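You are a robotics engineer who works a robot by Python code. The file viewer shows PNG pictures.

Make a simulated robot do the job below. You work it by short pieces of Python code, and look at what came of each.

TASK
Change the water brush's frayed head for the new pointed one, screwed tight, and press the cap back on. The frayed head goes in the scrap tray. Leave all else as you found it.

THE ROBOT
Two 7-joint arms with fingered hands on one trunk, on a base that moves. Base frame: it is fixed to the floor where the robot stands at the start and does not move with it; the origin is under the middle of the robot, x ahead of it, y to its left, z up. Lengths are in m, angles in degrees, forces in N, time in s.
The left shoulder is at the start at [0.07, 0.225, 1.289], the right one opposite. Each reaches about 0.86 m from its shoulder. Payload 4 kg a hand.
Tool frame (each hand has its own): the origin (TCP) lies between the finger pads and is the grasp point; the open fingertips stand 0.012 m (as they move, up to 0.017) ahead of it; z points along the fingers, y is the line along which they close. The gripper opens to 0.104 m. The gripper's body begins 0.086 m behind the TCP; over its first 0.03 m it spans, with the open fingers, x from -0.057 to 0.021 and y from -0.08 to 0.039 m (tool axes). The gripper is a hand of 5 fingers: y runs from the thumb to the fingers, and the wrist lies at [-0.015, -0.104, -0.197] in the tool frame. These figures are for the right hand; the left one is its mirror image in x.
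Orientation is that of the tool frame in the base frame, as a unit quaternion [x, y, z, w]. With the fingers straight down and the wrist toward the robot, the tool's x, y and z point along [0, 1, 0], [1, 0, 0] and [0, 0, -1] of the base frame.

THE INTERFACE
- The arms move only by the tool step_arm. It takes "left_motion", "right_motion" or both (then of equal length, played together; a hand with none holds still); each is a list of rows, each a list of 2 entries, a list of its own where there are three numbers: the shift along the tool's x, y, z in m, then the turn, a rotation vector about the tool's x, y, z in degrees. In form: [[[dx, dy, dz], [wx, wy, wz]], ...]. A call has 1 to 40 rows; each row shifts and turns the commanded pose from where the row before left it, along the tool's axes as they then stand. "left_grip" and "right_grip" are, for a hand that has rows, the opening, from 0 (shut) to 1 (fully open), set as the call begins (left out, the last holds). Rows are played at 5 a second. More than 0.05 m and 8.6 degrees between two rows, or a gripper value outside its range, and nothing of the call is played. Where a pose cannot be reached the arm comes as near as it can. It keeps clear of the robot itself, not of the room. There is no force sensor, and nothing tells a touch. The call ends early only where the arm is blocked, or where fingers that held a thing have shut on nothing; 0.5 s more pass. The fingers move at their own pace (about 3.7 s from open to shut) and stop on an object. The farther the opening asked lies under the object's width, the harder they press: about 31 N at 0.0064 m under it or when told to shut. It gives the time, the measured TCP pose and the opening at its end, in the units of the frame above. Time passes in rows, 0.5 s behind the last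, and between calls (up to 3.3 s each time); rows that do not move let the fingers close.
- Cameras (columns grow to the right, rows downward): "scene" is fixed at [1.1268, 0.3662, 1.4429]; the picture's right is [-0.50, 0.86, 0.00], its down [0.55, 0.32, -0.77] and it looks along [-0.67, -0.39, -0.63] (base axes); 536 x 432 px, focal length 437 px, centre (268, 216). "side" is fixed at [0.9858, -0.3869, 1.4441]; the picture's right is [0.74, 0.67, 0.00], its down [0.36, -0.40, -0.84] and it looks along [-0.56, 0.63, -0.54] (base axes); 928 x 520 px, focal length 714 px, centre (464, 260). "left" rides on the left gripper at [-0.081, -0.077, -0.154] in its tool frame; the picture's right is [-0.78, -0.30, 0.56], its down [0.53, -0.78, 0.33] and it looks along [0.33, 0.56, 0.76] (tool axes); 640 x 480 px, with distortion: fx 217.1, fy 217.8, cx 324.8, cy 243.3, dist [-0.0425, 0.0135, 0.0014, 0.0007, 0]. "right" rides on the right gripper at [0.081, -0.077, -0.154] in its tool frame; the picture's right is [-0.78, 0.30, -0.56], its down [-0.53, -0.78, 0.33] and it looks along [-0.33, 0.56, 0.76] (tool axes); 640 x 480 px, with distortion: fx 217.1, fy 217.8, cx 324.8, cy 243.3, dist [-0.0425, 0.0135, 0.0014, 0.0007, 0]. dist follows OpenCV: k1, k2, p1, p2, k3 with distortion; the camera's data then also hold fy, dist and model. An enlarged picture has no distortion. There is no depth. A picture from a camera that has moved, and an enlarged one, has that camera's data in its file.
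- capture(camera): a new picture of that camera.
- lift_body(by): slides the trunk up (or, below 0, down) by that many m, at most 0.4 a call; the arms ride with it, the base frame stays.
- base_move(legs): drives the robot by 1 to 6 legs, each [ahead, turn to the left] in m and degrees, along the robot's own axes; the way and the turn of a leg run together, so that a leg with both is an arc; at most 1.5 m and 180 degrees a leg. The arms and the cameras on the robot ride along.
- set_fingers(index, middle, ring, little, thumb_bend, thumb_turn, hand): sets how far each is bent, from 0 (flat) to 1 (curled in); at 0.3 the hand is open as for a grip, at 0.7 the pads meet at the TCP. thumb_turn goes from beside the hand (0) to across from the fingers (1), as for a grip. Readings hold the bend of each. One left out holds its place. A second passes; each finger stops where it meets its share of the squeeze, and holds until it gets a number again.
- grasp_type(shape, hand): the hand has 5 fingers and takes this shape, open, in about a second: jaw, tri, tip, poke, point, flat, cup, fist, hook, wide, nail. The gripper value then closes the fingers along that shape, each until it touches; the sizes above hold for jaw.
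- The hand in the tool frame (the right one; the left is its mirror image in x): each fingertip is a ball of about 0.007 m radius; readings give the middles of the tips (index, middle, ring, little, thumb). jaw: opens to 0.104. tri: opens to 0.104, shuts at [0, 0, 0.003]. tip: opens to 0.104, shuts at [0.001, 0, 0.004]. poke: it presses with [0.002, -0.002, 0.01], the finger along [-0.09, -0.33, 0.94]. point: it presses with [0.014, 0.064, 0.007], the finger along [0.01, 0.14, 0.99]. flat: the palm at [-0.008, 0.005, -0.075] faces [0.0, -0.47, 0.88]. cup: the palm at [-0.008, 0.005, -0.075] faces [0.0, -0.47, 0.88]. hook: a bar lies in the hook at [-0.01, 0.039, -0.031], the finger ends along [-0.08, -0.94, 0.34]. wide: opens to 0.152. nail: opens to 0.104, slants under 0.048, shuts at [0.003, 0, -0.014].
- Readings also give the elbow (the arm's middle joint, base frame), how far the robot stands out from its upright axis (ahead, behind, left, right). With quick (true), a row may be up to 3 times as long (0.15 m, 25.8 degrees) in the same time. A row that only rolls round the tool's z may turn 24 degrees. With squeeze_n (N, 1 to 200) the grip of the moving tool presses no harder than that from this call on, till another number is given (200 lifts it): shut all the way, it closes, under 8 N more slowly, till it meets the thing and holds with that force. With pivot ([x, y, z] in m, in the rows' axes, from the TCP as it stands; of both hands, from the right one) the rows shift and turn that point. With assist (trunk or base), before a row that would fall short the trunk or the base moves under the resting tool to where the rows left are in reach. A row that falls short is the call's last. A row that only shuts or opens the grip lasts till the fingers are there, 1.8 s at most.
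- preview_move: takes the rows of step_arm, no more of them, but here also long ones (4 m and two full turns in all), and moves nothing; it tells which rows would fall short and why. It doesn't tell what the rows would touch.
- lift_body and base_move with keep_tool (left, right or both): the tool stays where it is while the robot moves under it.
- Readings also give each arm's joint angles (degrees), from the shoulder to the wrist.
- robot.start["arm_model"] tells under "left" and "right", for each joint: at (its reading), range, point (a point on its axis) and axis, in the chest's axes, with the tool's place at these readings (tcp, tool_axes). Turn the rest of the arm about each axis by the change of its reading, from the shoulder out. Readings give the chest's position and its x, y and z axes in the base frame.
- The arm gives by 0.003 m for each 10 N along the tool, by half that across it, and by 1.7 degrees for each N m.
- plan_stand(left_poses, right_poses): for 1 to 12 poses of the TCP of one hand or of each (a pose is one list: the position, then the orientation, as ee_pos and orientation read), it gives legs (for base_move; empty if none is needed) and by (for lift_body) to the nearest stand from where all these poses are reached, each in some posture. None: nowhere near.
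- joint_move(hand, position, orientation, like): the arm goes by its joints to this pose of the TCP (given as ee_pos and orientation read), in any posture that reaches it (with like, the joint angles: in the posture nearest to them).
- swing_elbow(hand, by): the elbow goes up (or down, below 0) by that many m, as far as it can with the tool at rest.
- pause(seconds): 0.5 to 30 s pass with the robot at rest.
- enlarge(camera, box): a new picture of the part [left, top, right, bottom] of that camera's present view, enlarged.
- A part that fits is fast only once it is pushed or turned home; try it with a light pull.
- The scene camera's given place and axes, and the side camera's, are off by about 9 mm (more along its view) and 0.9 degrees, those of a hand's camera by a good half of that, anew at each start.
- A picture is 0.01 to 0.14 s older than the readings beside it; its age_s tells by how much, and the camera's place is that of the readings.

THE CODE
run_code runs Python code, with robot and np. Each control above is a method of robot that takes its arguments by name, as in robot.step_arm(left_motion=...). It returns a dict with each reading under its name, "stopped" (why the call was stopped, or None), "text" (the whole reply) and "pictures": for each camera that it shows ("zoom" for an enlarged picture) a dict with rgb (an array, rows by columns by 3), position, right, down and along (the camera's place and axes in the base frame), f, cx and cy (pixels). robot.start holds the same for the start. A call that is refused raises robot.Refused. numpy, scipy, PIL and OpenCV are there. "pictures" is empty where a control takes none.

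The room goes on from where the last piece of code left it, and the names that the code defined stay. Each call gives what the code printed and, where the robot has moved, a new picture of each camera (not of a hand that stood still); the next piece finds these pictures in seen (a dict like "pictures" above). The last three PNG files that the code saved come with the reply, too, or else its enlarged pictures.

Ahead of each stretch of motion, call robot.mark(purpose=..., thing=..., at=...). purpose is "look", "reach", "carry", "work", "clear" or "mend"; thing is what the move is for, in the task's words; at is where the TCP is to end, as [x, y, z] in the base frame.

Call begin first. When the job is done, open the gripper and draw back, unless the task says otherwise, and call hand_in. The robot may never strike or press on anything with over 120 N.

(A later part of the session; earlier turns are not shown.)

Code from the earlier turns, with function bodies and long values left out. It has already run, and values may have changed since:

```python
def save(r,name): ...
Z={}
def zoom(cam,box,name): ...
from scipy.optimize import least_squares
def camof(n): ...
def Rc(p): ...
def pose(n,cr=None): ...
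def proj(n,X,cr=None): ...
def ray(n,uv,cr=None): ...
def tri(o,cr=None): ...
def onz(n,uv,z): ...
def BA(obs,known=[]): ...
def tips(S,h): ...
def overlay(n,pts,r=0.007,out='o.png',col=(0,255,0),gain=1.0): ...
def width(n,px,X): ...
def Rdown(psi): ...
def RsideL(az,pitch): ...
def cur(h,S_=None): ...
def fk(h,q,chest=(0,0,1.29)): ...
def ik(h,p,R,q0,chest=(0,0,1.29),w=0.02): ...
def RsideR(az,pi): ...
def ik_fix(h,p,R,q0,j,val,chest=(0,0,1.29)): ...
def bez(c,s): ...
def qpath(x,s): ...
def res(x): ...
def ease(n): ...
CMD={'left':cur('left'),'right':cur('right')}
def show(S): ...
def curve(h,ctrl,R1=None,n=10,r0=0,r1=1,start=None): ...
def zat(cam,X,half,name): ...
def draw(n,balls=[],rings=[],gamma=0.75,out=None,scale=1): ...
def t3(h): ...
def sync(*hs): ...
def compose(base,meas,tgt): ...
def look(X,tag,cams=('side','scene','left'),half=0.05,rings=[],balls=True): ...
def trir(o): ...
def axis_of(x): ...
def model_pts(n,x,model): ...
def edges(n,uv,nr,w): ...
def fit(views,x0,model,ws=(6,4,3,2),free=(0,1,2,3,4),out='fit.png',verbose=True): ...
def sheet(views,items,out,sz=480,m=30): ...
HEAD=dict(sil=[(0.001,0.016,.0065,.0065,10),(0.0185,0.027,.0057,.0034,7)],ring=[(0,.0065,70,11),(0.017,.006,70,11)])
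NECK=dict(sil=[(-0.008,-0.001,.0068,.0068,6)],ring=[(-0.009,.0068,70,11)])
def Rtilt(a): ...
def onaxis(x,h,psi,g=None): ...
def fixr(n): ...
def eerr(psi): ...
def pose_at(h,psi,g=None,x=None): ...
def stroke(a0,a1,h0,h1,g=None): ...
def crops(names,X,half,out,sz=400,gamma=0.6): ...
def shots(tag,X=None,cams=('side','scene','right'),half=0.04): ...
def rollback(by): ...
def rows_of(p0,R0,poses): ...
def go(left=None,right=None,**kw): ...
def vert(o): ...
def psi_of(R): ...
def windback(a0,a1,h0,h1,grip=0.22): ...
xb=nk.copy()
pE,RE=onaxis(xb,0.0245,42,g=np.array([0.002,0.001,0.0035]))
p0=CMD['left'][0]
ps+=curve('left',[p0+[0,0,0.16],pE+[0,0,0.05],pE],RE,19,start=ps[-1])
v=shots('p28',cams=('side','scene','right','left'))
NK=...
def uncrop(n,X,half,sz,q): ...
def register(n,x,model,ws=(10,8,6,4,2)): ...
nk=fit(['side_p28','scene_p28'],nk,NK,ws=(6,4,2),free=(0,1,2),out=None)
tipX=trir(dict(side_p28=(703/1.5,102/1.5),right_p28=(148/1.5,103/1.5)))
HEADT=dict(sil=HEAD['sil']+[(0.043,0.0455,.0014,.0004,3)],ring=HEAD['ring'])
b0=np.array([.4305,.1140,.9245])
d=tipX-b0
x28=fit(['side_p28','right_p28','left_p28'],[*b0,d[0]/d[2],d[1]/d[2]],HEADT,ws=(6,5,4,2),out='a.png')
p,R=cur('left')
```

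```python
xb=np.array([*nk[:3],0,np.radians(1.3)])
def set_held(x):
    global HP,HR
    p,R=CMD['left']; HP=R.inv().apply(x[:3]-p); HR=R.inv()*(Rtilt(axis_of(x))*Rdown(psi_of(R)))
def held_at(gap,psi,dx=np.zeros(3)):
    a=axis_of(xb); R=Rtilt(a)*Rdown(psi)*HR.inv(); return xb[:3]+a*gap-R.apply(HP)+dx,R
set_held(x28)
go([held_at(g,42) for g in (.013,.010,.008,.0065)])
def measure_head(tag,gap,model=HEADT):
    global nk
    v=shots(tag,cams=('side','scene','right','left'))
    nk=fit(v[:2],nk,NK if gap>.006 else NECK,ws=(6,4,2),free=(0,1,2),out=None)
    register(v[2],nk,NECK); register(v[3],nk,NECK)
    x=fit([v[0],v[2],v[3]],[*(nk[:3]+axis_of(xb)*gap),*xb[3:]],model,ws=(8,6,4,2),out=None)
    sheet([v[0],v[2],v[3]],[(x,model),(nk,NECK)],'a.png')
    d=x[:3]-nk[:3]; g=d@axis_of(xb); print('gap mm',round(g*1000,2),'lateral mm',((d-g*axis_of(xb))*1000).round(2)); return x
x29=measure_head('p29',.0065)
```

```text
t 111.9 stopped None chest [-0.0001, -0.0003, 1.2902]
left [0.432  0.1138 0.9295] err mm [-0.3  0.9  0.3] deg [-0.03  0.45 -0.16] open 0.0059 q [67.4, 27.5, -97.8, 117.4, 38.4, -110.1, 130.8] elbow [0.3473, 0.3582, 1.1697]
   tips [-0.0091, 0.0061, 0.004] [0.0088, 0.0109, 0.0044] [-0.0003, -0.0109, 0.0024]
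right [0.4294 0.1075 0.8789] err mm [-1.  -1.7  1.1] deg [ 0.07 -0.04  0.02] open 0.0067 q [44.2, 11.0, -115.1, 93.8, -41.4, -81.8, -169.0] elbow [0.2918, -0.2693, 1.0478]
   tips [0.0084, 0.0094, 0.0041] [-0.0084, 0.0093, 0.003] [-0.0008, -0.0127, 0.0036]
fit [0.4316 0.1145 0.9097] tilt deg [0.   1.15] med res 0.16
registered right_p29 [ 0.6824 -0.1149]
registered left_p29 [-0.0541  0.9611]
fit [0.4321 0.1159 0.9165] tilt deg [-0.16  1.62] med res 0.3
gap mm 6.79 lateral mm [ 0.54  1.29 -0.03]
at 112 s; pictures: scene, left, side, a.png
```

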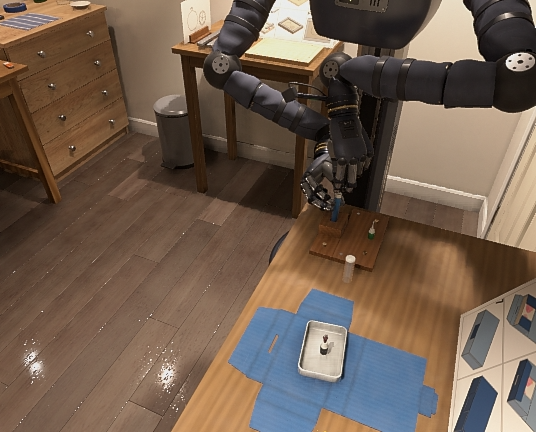

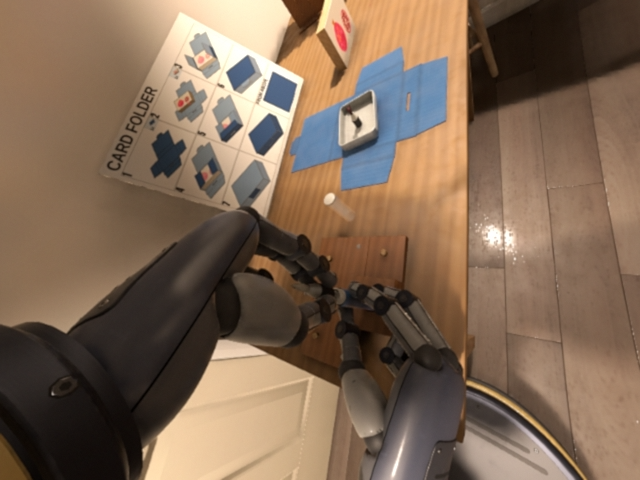

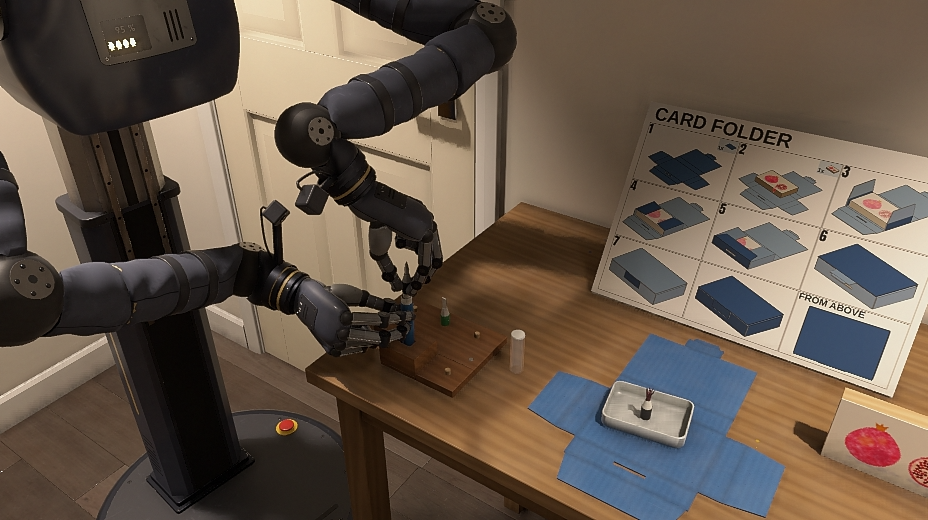

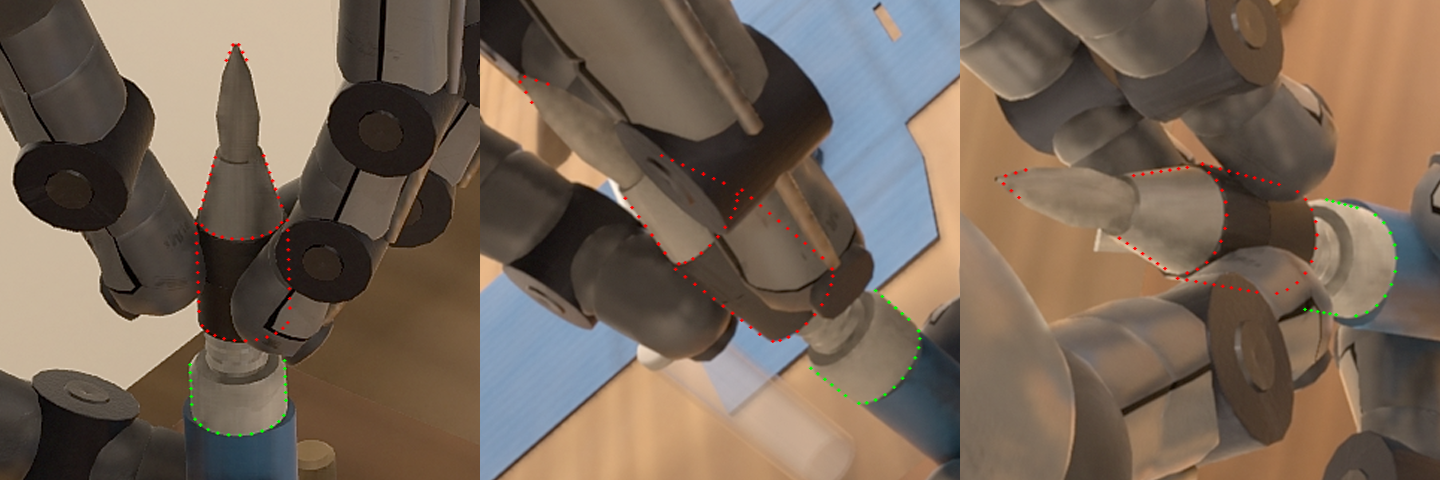

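```python
xb=np.array([*nk[:3],0,np.radians(1.3)]); set_held(x29)
go([held_at(g,42) for g in (.0068,.0055,.0042,.0032)])
x30=measure_head('p30',.004)
```

```text
t 113.2 stopped None chest [0.0004, -0.0007, 1.2902]
left [0.4308 0.1115 0.9261] err mm [-1.   0.1  0.5] deg [-0.25  0.24  0.11] open 0.0058 q [72.9, 26.1, -104.3, 116.9, 42.5, -106.3, 135.6] elbow [0.3606, 0.3532, 1.1937]
   tips [-0.0091, 0.0061, 0.004] [0.0088, 0.0109, 0.0044] [-0.0003, -0.0109, 0.0024]
right [0.4294 0.1074 0.8788] err mm [-1.  -1.8  1. ] deg [ 0.07 -0.04  0.02] open 0.0068 q [44.1, 11.0, -115.2, 93.6, -41.5, -81.8, -168.9] elbow [0.2921, -0.2709, 1.0483]
   tips [0.0084, 0.0094, 0.0041] [-0.0084, 0.0093, 0.003] [-0.0008, -0.0127, 0.0036]
fit [0.4317 0.114  0.9097] tilt deg [0.   1.15] med res 0.31
registered right_p30 [ 0.8888 -0.0192]
registered left_p30 [0.0537 1.6303]
fit [0.4316 0.1143 0.9142] tilt deg [-0.21  0.85] med res 0.24
gap mm 4.54 lateral mm [-0.19  0.13 -0.  ]
at 113 s; pictures: scene, side, a.png
```

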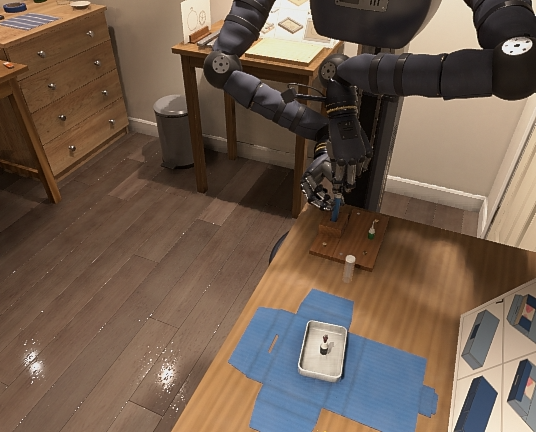

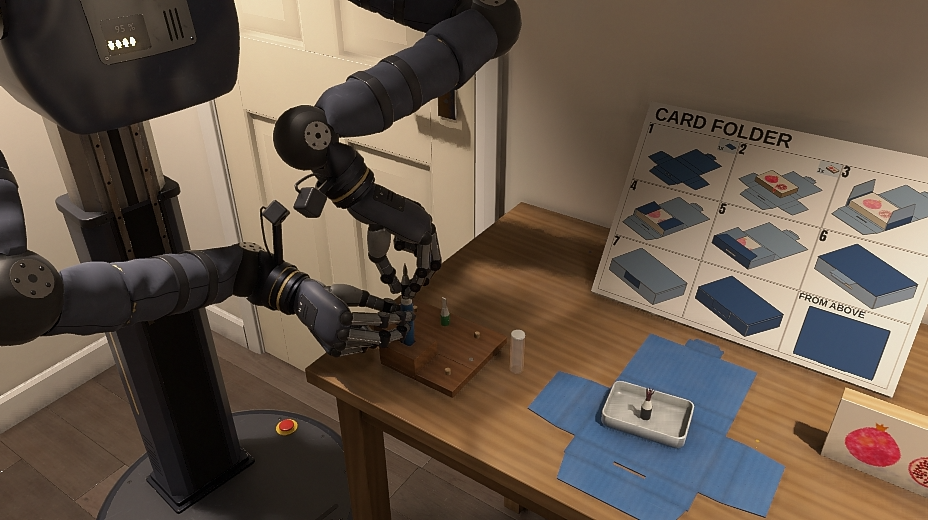

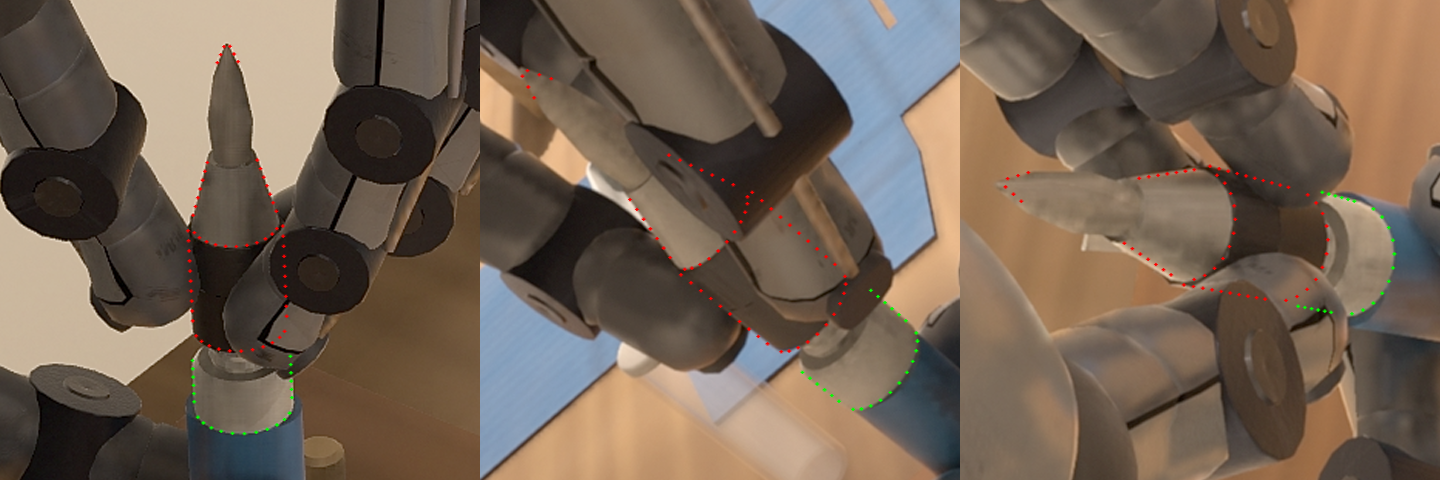

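```python
print(HP); HPt=np.array([.0011,.00125,.012]); DX=CMD['left'][1].apply(HPt-HP); HP=HPt; print(DX)
n=25; w=np.ones(n); w[0]=w[-1]=0.5; s=np.cumsum(w)/w.sum()
ps=[held_at(.0032-.0011*u,42-192*u,DX+np.array([.0006,.0004,0])*min(1,2*u)) for u in s]
robot.mark(purpose='work',thing='screw the new pointed head on',at=ps[-1][0].tolist())
go(ps,left_grip=0,squeeze_n=8)
v=shots('p31',cams=('side','scene','right','left'))
crops([v[:2],v[2:]],np.array([.432,.115,.922]),0.028,'b.png',sz=520)
```

```text
[0.002  0.002  0.0127]
[ 0.     -0.0012  0.0007]
t 119.3 stopped None chest [-0.0017, -0.0002, 1.2887]
left [0.4327 0.1176 0.9244] err mm [ 0.2  1.4 -0. ] deg [-0.43  0.33  0.16] open 0.0067 q [81.5, 34.4, -107.8, 87.3, 124.9, -71.9, -110.9] elbow [0.349, 0.3985, 1.2398]
   tips [-0.0073, 0.0068, 0.004] [0.0082, 0.0099, 0.0042] [-0.0001, -0.0097, 0.0019]
right [0.4294 0.1076 0.8788] err mm [-1.  -1.6  1. ] deg [ 0.07 -0.04  0.02] open 0.0071 q [44.3, 11.1, -115.0, 94.0, -41.3, -81.9, -169.2] elbow [0.2906, -0.2699, 1.0473]
   tips [0.0084, 0.0094, 0.0041] [-0.0084, 0.0093, 0.003] [-0.0008, -0.0127, 0.0036]
at 119 s; pictures: scene, left, side, b.png
```

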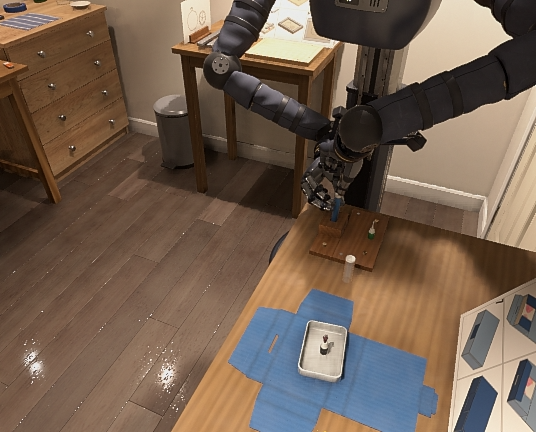

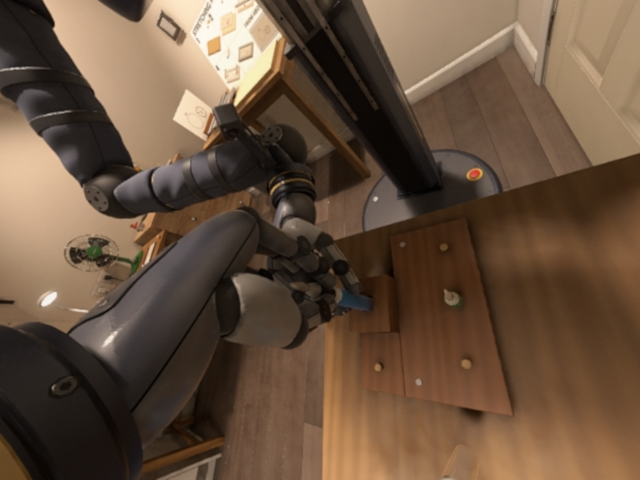

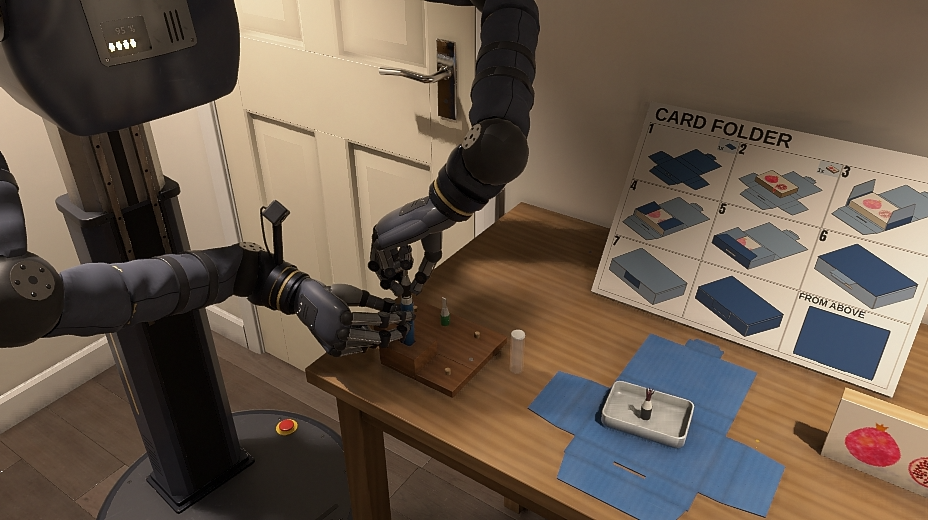

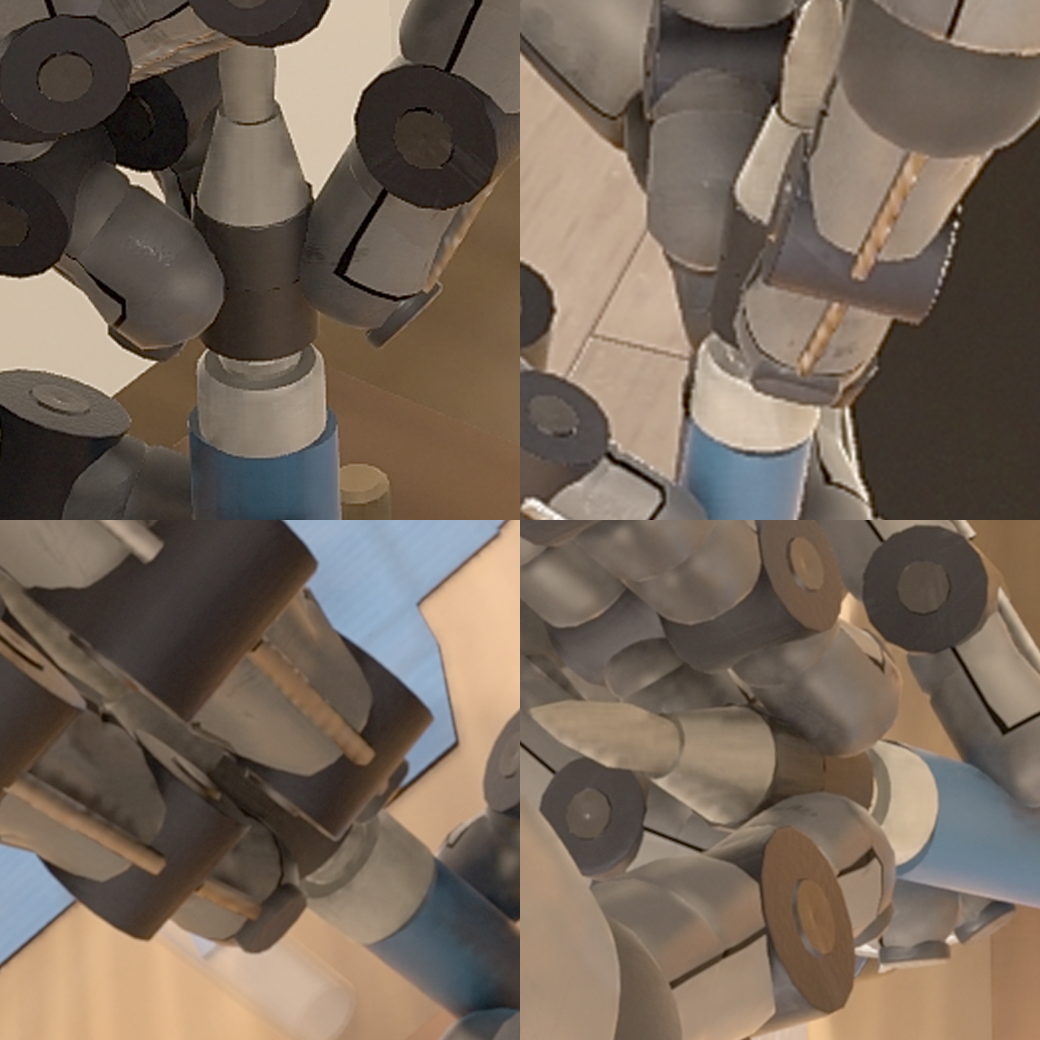

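```python
nk=fit(v[:2],nk,NECK,ws=(6,4,2),free=(0,1,2),out=None)
register(v[2],nk,NECK); register(v[3],nk,NECK)
x31=fit([v[0],v[3]],[*(nk[:3]+axis_of(xb)*.0037),-0.03,0.06],HEADT,ws=(8,6,4,2),out=None)
sheet(v,[(x31,HEADT),(nk,NECK)],'a.png',sz=400)
d=x31[:3]-nk[:3]; print(d*1000)
p,R=cur('left'); print('axis in tool',R.inv().apply(axis_of(x31)))
draw('scene_p31',scale=2); draw('side_p31',scale=1.3)
```

```text
fit [0.4318 0.1144 0.9098] tilt deg [0.   1.15] med res 0.24
registered right_p31 [ 0.778  -0.1729]
registered left_p31 [0.111  0.0052]
fit [0.4319 0.1144 0.9133] tilt deg [-0.96  1.42] med res 0.23
[0.1424 0.0722 3.489 ]
axis in tool [ 0.0462  0.0298 -0.9985]
at 119 s; pictures: a.png, scene_p31.png, side_p31.png
```

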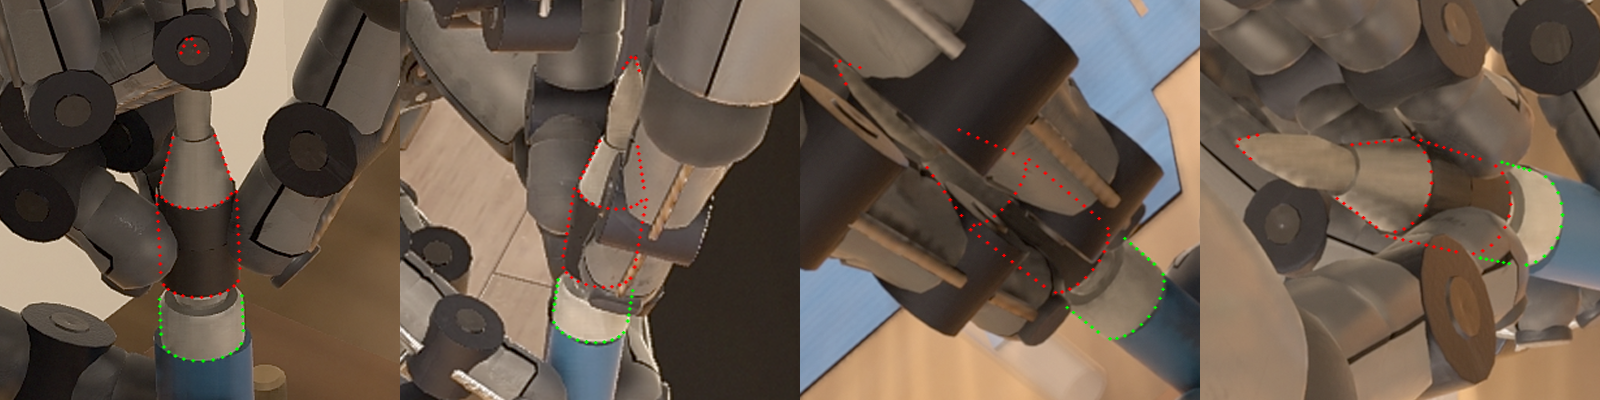

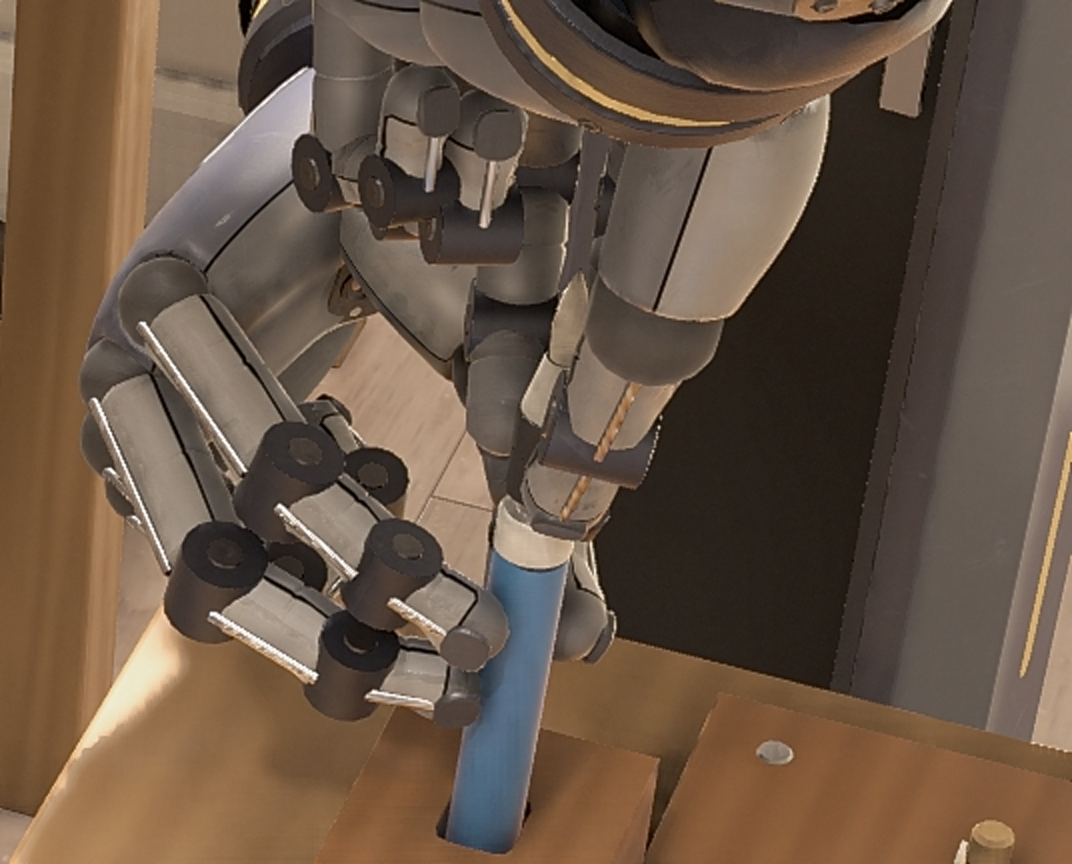

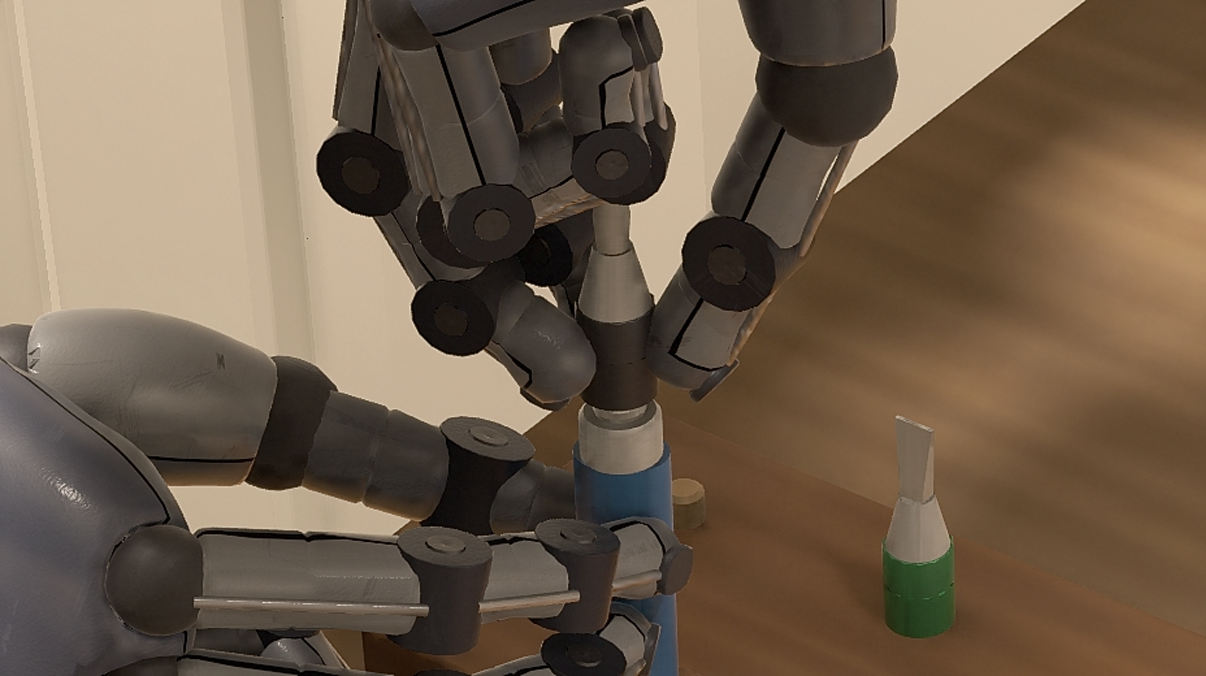

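```python
xb=np.array([.4318,.1143,.9097,0,np.radians(1.2)]); G=np.array([0.0003,0.0012,0.0035])
ET={-150:[-0.4,0.8,-0.3],-65:[-0.6,0.3,-0.4],42:[-0.5,0.3,-0.4]}
def measure_end(tag,gap):
    global nk
    v=shots(tag,cams=('side','scene','right','left'))
    nk=fit(v[:2],nk,NECK,ws=(8,6,4,2),free=(0,1,2),out=None)
    register(v[3],nk,NECK)
    x=fit([v[0],v[3]],[*(nk[:3]+axis_of(xb)*gap),*xb[3:]],HEADT,ws=(8,6,4,2),out=None)
    sheet([v[0],v[1],v[3]],[(x,HEADT),(nk,NECK)],'a.png')
    print('head-neck mm',((x[:3]-nk[:3])*1000).round(2)); return x
windback(-150,42,.0125,.0130)
go([pose_at(.013,42)]*4+stroke(42,-150,.013,.0118),left_grip=0,squeeze_n=8)
x32=measure_end('p32',.0025)
```

```text
t 125.9 stopped None chest [-0.0001, -0.0008, 1.2896]
left [0.4308 0.1127 0.9246] err mm [-0.8 -0.6 -2. ] deg [-0.18 -0.01  0.1 ] open 0.0226 q [57.4, 29.3, -88.7, 118.9, 28.8, -112.8, 125.3] elbow [0.3209, 0.3692, 1.1292]
   tips [-0.009, 0.0196, 0.0037] [0.0084, 0.0191, 0.0041] [0.0006, -0.0192, 0.0032]
right [0.4296 0.1076 0.8788] err mm [-0.8 -1.6  1. ] deg [ 0.07 -0.04  0.02] open 0.0071 q [44.3, 11.0, -115.3, 93.7, -41.2, -81.9, -168.9] elbow [0.2933, -0.2723, 1.0484]
   tips [0.0084, 0.0094, 0.0041] [-0.0084, 0.0093, 0.003] [-0.0008, -0.0127, 0.0036]
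t 133.0 stopped None chest [0.0, -0.0009, 1.2896]
left [0.4332 0.1146 0.9237] err mm [ 0.1 -0.1 -1.6] deg [-0.2   0.55 -0.01] open 0.0056 q [81.3, 32.1, -107.6, 85.5, 123.9, -74.1, -108.3] elbow [0.3524, 0.3846, 1.2406]
   tips [-0.0088, 0.0097, 0.0046] [0.0089, 0.0101, 0.0047] [-0.0003, -0.0098, 0.0033]
right [0.4286 0.1079 0.879 ] err mm [-1.8 -1.3  1.2] deg [ 0.07 -0.04  0.02] open 0.0071 q [44.3, 11.1, -115.3, 93.8, -41.3, -82.0, -168.9] elbow [0.294, -0.2696, 1.0491]
   tips [0.0084, 0.0094, 0.0041] [-0.0084, 0.0093, 0.003] [-0.0008, -0.0127, 0.0036]
fit [0.4314 0.113  0.9094] tilt deg [0.   1.15] med res 0.5
registered left_p32 [0.1192 1.1318]
fit [0.4316 0.1129 0.912 ] tilt deg [-0.84 -0.78] med res 0.25
head-neck mm [ 0.14 -0.03  2.57]
at 133 s; pictures: scene, left, side, a.png
```

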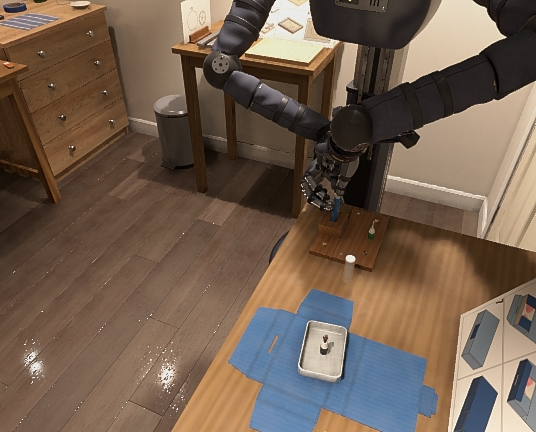

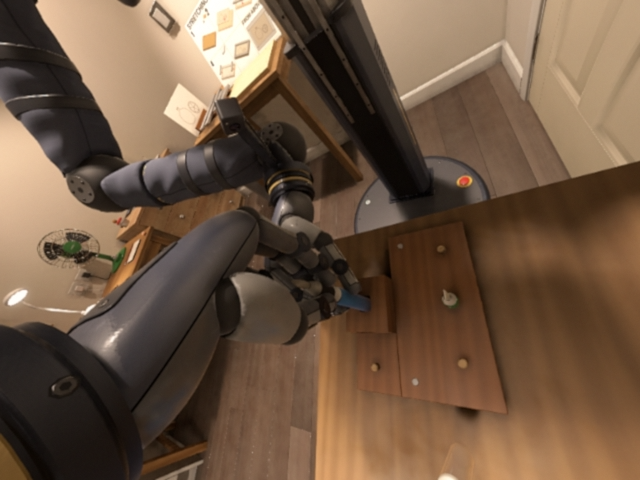

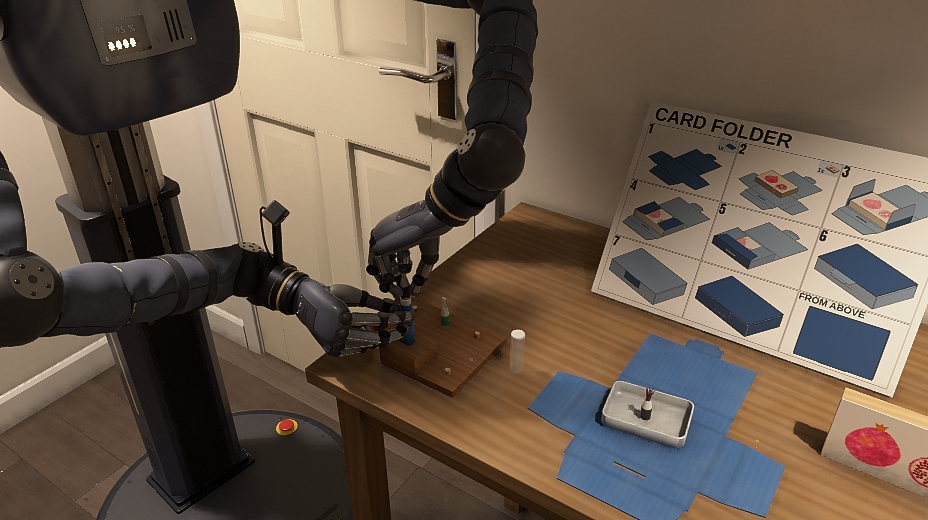

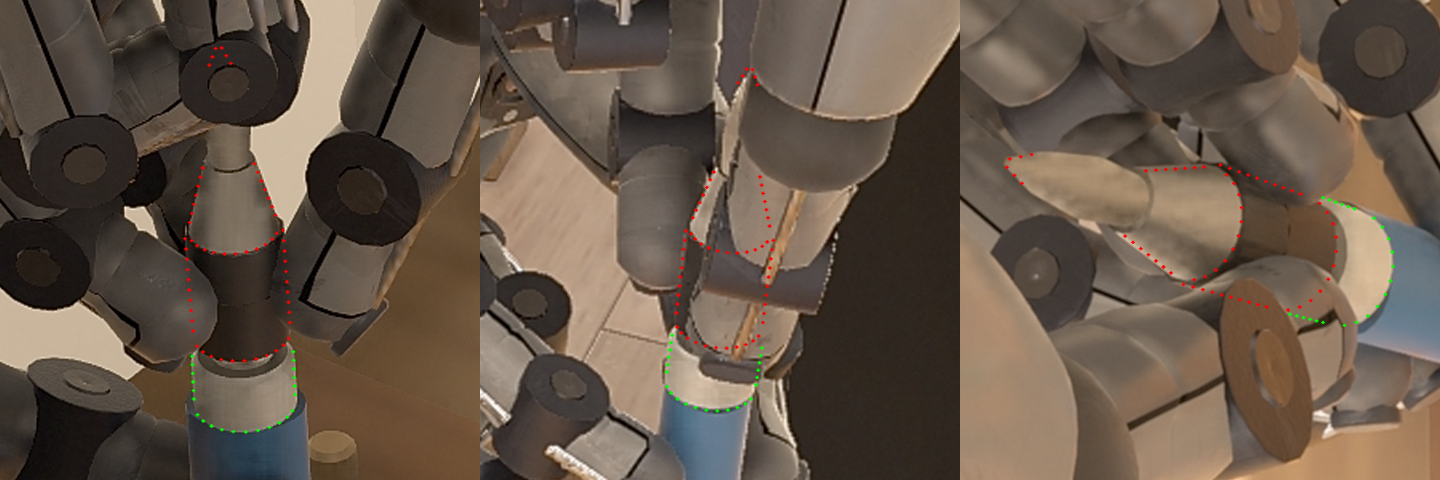

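```python
ET={-150:[-0.4,-0.1,-1.0],-65:[-0.6,0,-1.0],42:[-0.6,0,-1.2]}; G=np.array([0.0002,0.0016,0.0035])
windback(-150,42,.0115,.0122)
go([pose_at(.0122,42)]*4+stroke(42,-150,.0122,.0112),left_grip=0,squeeze_n=8)
x33=measure_end('p33',.0016)
g33=x33[2]-nk[2]
if 0.0011<g33<0.002:
    windback(-150,42,.0112,.0114)
    go([pose_at(.0114,42)]*4+stroke(42,-150,.0114,.0104),left_grip=0,squeeze_n=8)
    x34=measure_end('p34',.0006)
    crops([['side_p6','side_p32','side_p33','side_p34']],np.array([.4317,.114,.909]),0.014,'b.png',sz=380)
```

```text
t 139.6 stopped None chest [0.0003, -0.0006, 1.2891]
left [0.4302 0.1145 0.9248] err mm [-1.1  1.1 -1.8] deg [0.26 0.42 0.09] open 0.0225 q [56.8, 29.2, -87.7, 118.8, 28.5, -113.5, 124.4] elbow [0.3193, 0.3685, 1.1267]
   tips [-0.0088, 0.0176, 0.0039] [0.008, 0.0188, 0.0049] [-0.0007, -0.0197, 0.0029]
right [0.4296 0.1083 0.879 ] err mm [-0.8 -0.9  1.2] deg [ 0.07 -0.04  0.02] open 0.0071 q [44.4, 11.0, -115.2, 93.9, -41.2, -82.0, -169.1] elbow [0.2946, -0.2704, 1.0471]
   tips [0.0084, 0.0094, 0.0041] [-0.0084, 0.0093, 0.003] [-0.0008, -0.0127, 0.0036]
t 146.7 stopped None chest [0.0003, -0.0005, 1.2893]
left [0.4325 0.1162 0.9225] err mm [-1.   0.5 -2.9] deg [-0.42  0.4  -0.1 ] open 0.0056 q [80.3, 32.6, -105.9, 85.6, 122.6, -74.9, -107.9] elbow [0.3509, 0.3912, 1.2363]
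   tips [-0.0105, 0.007, 0.0041] [0.0095, 0.0083, 0.0037] [0.0001, -0.0105, 0.0019]
right [0.43   0.1084 0.879 ] err mm [-0.4 -0.8  1.2] deg [ 0.07 -0.04  0.02] open 0.0072 q [44.3, 11.0, -115.1, 93.8, -41.3, -81.9, -169.1] elbow [0.2946, -0.2704, 1.0471]
   tips [0.0084, 0.0094, 0.0041] [-0.0084, 0.0093, 0.003] [-0.0008, -0.0127, 0.0036]
fit [0.4329 0.1144 0.9098] tilt deg [0.   1.15] med res 0.24
registered left_p33 [1.6695 0.7282]
fit [0.4329 0.1144 0.9112] tilt deg [0.26 1.24] med res 0.23
head-neck mm [ 0.02 -0.01  1.37]
t 153.4 stopped None chest [0.0001, 0.0006, 1.2907]
left [0.4307 0.1142 0.922 ] err mm [-0.6  0.8 -3.8] deg [0.15 0.47 0.09] open 0.0231 q [56.7, 29.2, -88.2, 118.5, 28.2, -112.9, 124.5] elbow [0.3187, 0.3686, 1.1284]
   tips [-0.0086, 0.0179, 0.0041] [0.0084, 0.018, 0.0046] [0.0002, -0.0189, 0.0028]
right [0.4295 0.1083 0.879 ] err mm [-0.9 -0.9  1.2] deg [ 0.07 -0.04  0.02] open 0.0072 q [44.2, 11.0, -115.2, 93.6, -41.4, -81.8, -168.9] elbow [0.2927, -0.2709, 1.0494]
   tips [0.0084, 0.0094, 0.0041] [-0.0084, 0.0093, 0.003] [-0.0008, -0.0127, 0.0036]
t 160.4 stopped None chest [0.0004, 0.0003, 1.2895]
left [0.433  0.1163 0.9206] err mm [-0.5  0.6 -4. ] deg [-0.52  0.46 -0.16] open 0.0039 q [80.3, 32.3, -106.6, 85.2, 122.9, -74.5, -108.3] elbow [0.354, 0.3815, 1.2339]
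   tips [-0.0096, 0.0073, 0.0048] [0.0077, 0.0075, 0.0029] [0.0007, -0.0113, 0.0032]
right [0.4298 0.1082 0.879 ] err mm [-0.6 -1.   1.2] deg [ 0.07 -0.04  0.02] open 0.0072 q [44.2, 11.0, -115.1, 93.7, -41.3, -81.9, -169.0] elbow [0.2908, -0.2691, 1.0496]
   tips [0.0084, 0.0094, 0.0041] [-0.0084, 0.0093, 0.003] [-0.0008, -0.0127, 0.0036]
fit [0.4323 0.1143 0.9099] tilt deg [0.   1.15] med res 0.27
registered left_p34 [0.7429 0.8134]
fit [0.4324 0.1144 0.9102] tilt deg [-0.57  1.08] med res 0.24
head-neck mm [0.14 0.03 0.33]
at 160 s; pictures: scene, side, a.png, b.png
```

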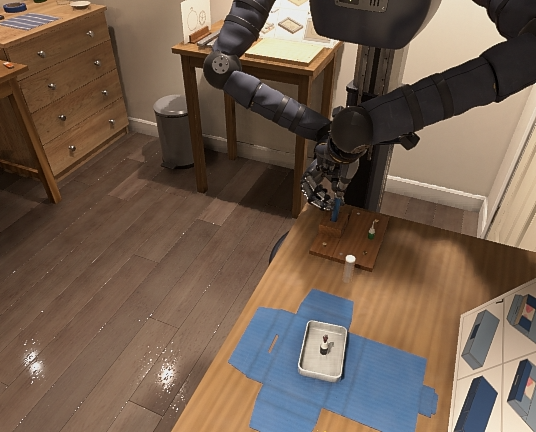

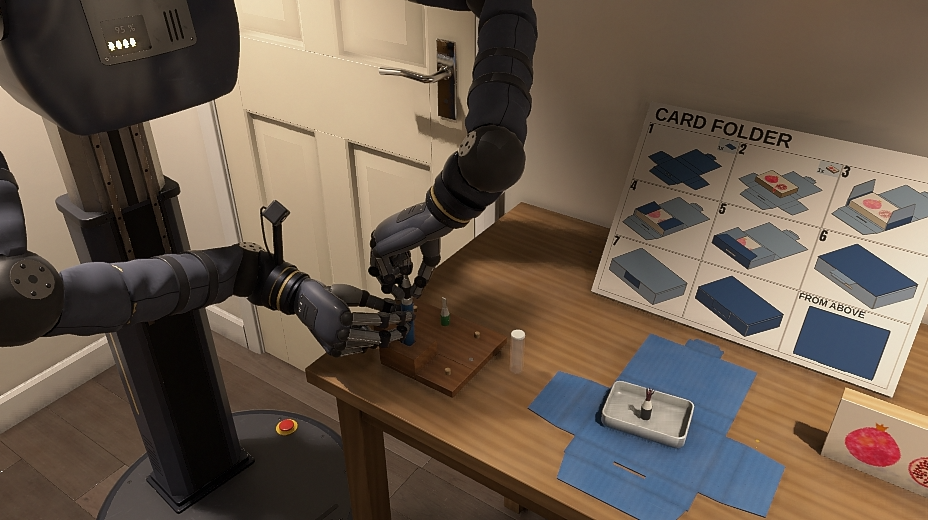

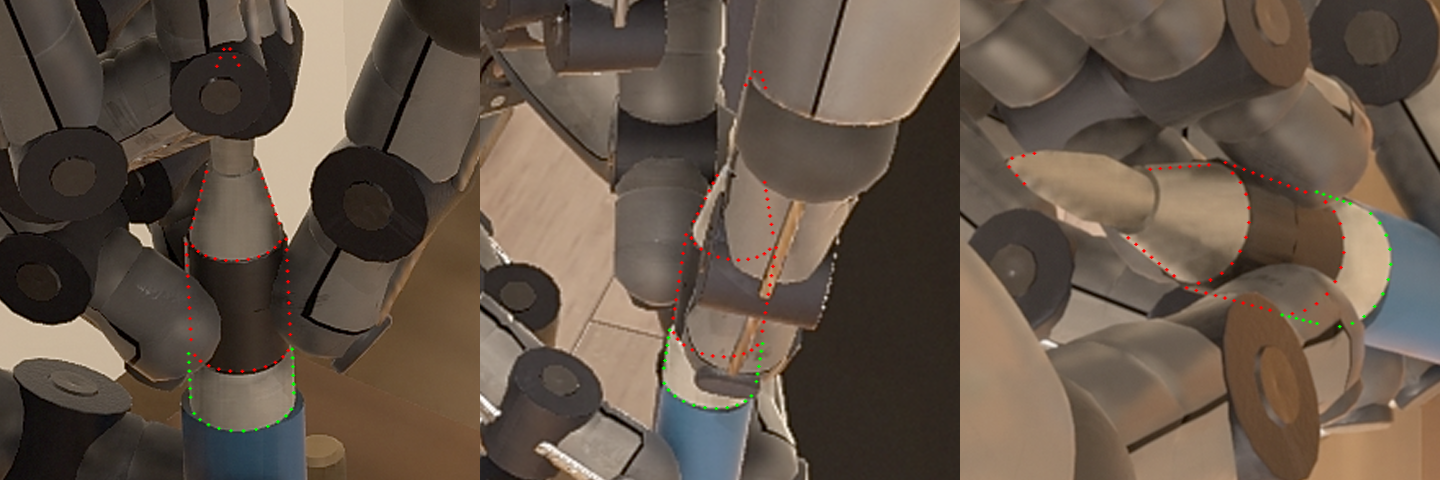

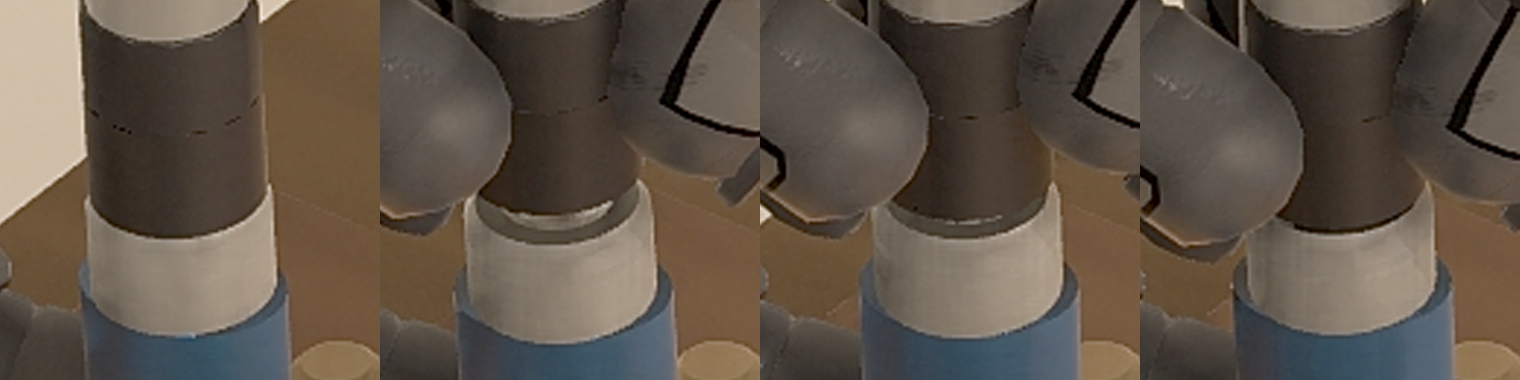

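```python
CMD['left']=(CMD['left'][0]+[-0.0005,0.0006,-0.0034],CMD['left'][1]); ET={-150:[0,0,0],42:[0,0,0]}
xb=np.array([.4318,.1141,.9097,0,np.radians(1.1)]); G=np.array([0.0,0.002,0.0035])
windback(-150,42,.009,.0108)
x35=measure_end('p35',.0003)
robot.mark(purpose='work',thing='screw the new pointed head tight',at=pose_at(.0104,-130)[0].tolist())
go([pose_at(.0108,42)]*4+stroke(42,-125,.0108,.0104),left_grip=0,squeeze_n=16)
x36=measure_end('p36',.0)
crops([['side_p6','side_p34','side_p35','side_p36'],['left_p8','left_p34','left_p35','left_p36']],np.array([.4317,.114,.912]),0.017,'b.png',sz=380)
```

```text
t 167.0 stopped None chest [0.0004, 0.0004, 1.29]
left [0.4299 0.1121 0.9236] err mm [-0.4 -0.9 -0.4] deg [-0.14  0.3  -0.01] open 0.0234 q [56.2, 29.0, -87.5, 118.8, 27.8, -113.5, 124.1] elbow [0.3178, 0.3658, 1.1247]
   tips [-0.0089, 0.0189, 0.004] [0.0091, 0.0191, 0.0031] [0.0005, -0.0193, 0.0032]
right [0.4296 0.1083 0.879 ] err mm [-0.8 -0.9  1.2] deg [ 0.07 -0.04  0.02] open 0.0072 q [44.3, 11.0, -115.3, 93.7, -41.3, -81.9, -168.9] elbow [0.295, -0.2717, 1.0515]
   tips [0.0084, 0.0094, 0.0041] [-0.0084, 0.0093, 0.003] [-0.0008, -0.0127, 0.0036]
fit [0.4317 0.1145 0.9096] tilt deg [0.   1.15] med res 0.37
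registered left_p35 [0.0836 0.1657]
fit [0.4317 0.1145 0.9101] tilt deg [-0.69  1.69] med res 0.48
head-neck mm [0.01 0.03 0.42]
t 173.4 stopped None chest [0.0002, 0.0003, 1.2905]
left [0.4318 0.1157 0.9247] err mm [-1.1 -0.3  1.1] deg [-0.5   0.27  0.19] open 0.0055 q [79.5, 40.4, -105.7, 93.3, 122.1, -59.6, -88.4] elbow [0.3292, 0.425, 1.2357]
   tips [-0.0088, 0.0087, 0.0042] [0.0092, 0.0075, 0.0035] [-0.003, -0.0102, 0.0015]
right [0.4297 0.1079 0.8793] err mm [-0.7 -1.3  1.5] deg [ 0.13 -0.01 -0.06] open 0.0076 q [44.2, 11.0, -115.3, 93.6, -41.4, -82.0, -168.8] elbow [0.292, -0.2723, 1.0482]
   tips [0.0084, 0.0094, 0.0041] [-0.0084, 0.0093, 0.003] [0.001, -0.0129, 0.0029]
fit [0.4319 0.1136 0.9105] tilt deg [0.   1.15] med res 0.29
registered left_p36 [0.2933 1.4035]
fit [0.432  0.1135 0.91  ] tilt deg [-0.28  0.12] med res 0.23
head-neck mm [ 0.04 -0.14 -0.48]
at 173 s; pictures: scene, left, side, a.png, b.png
```

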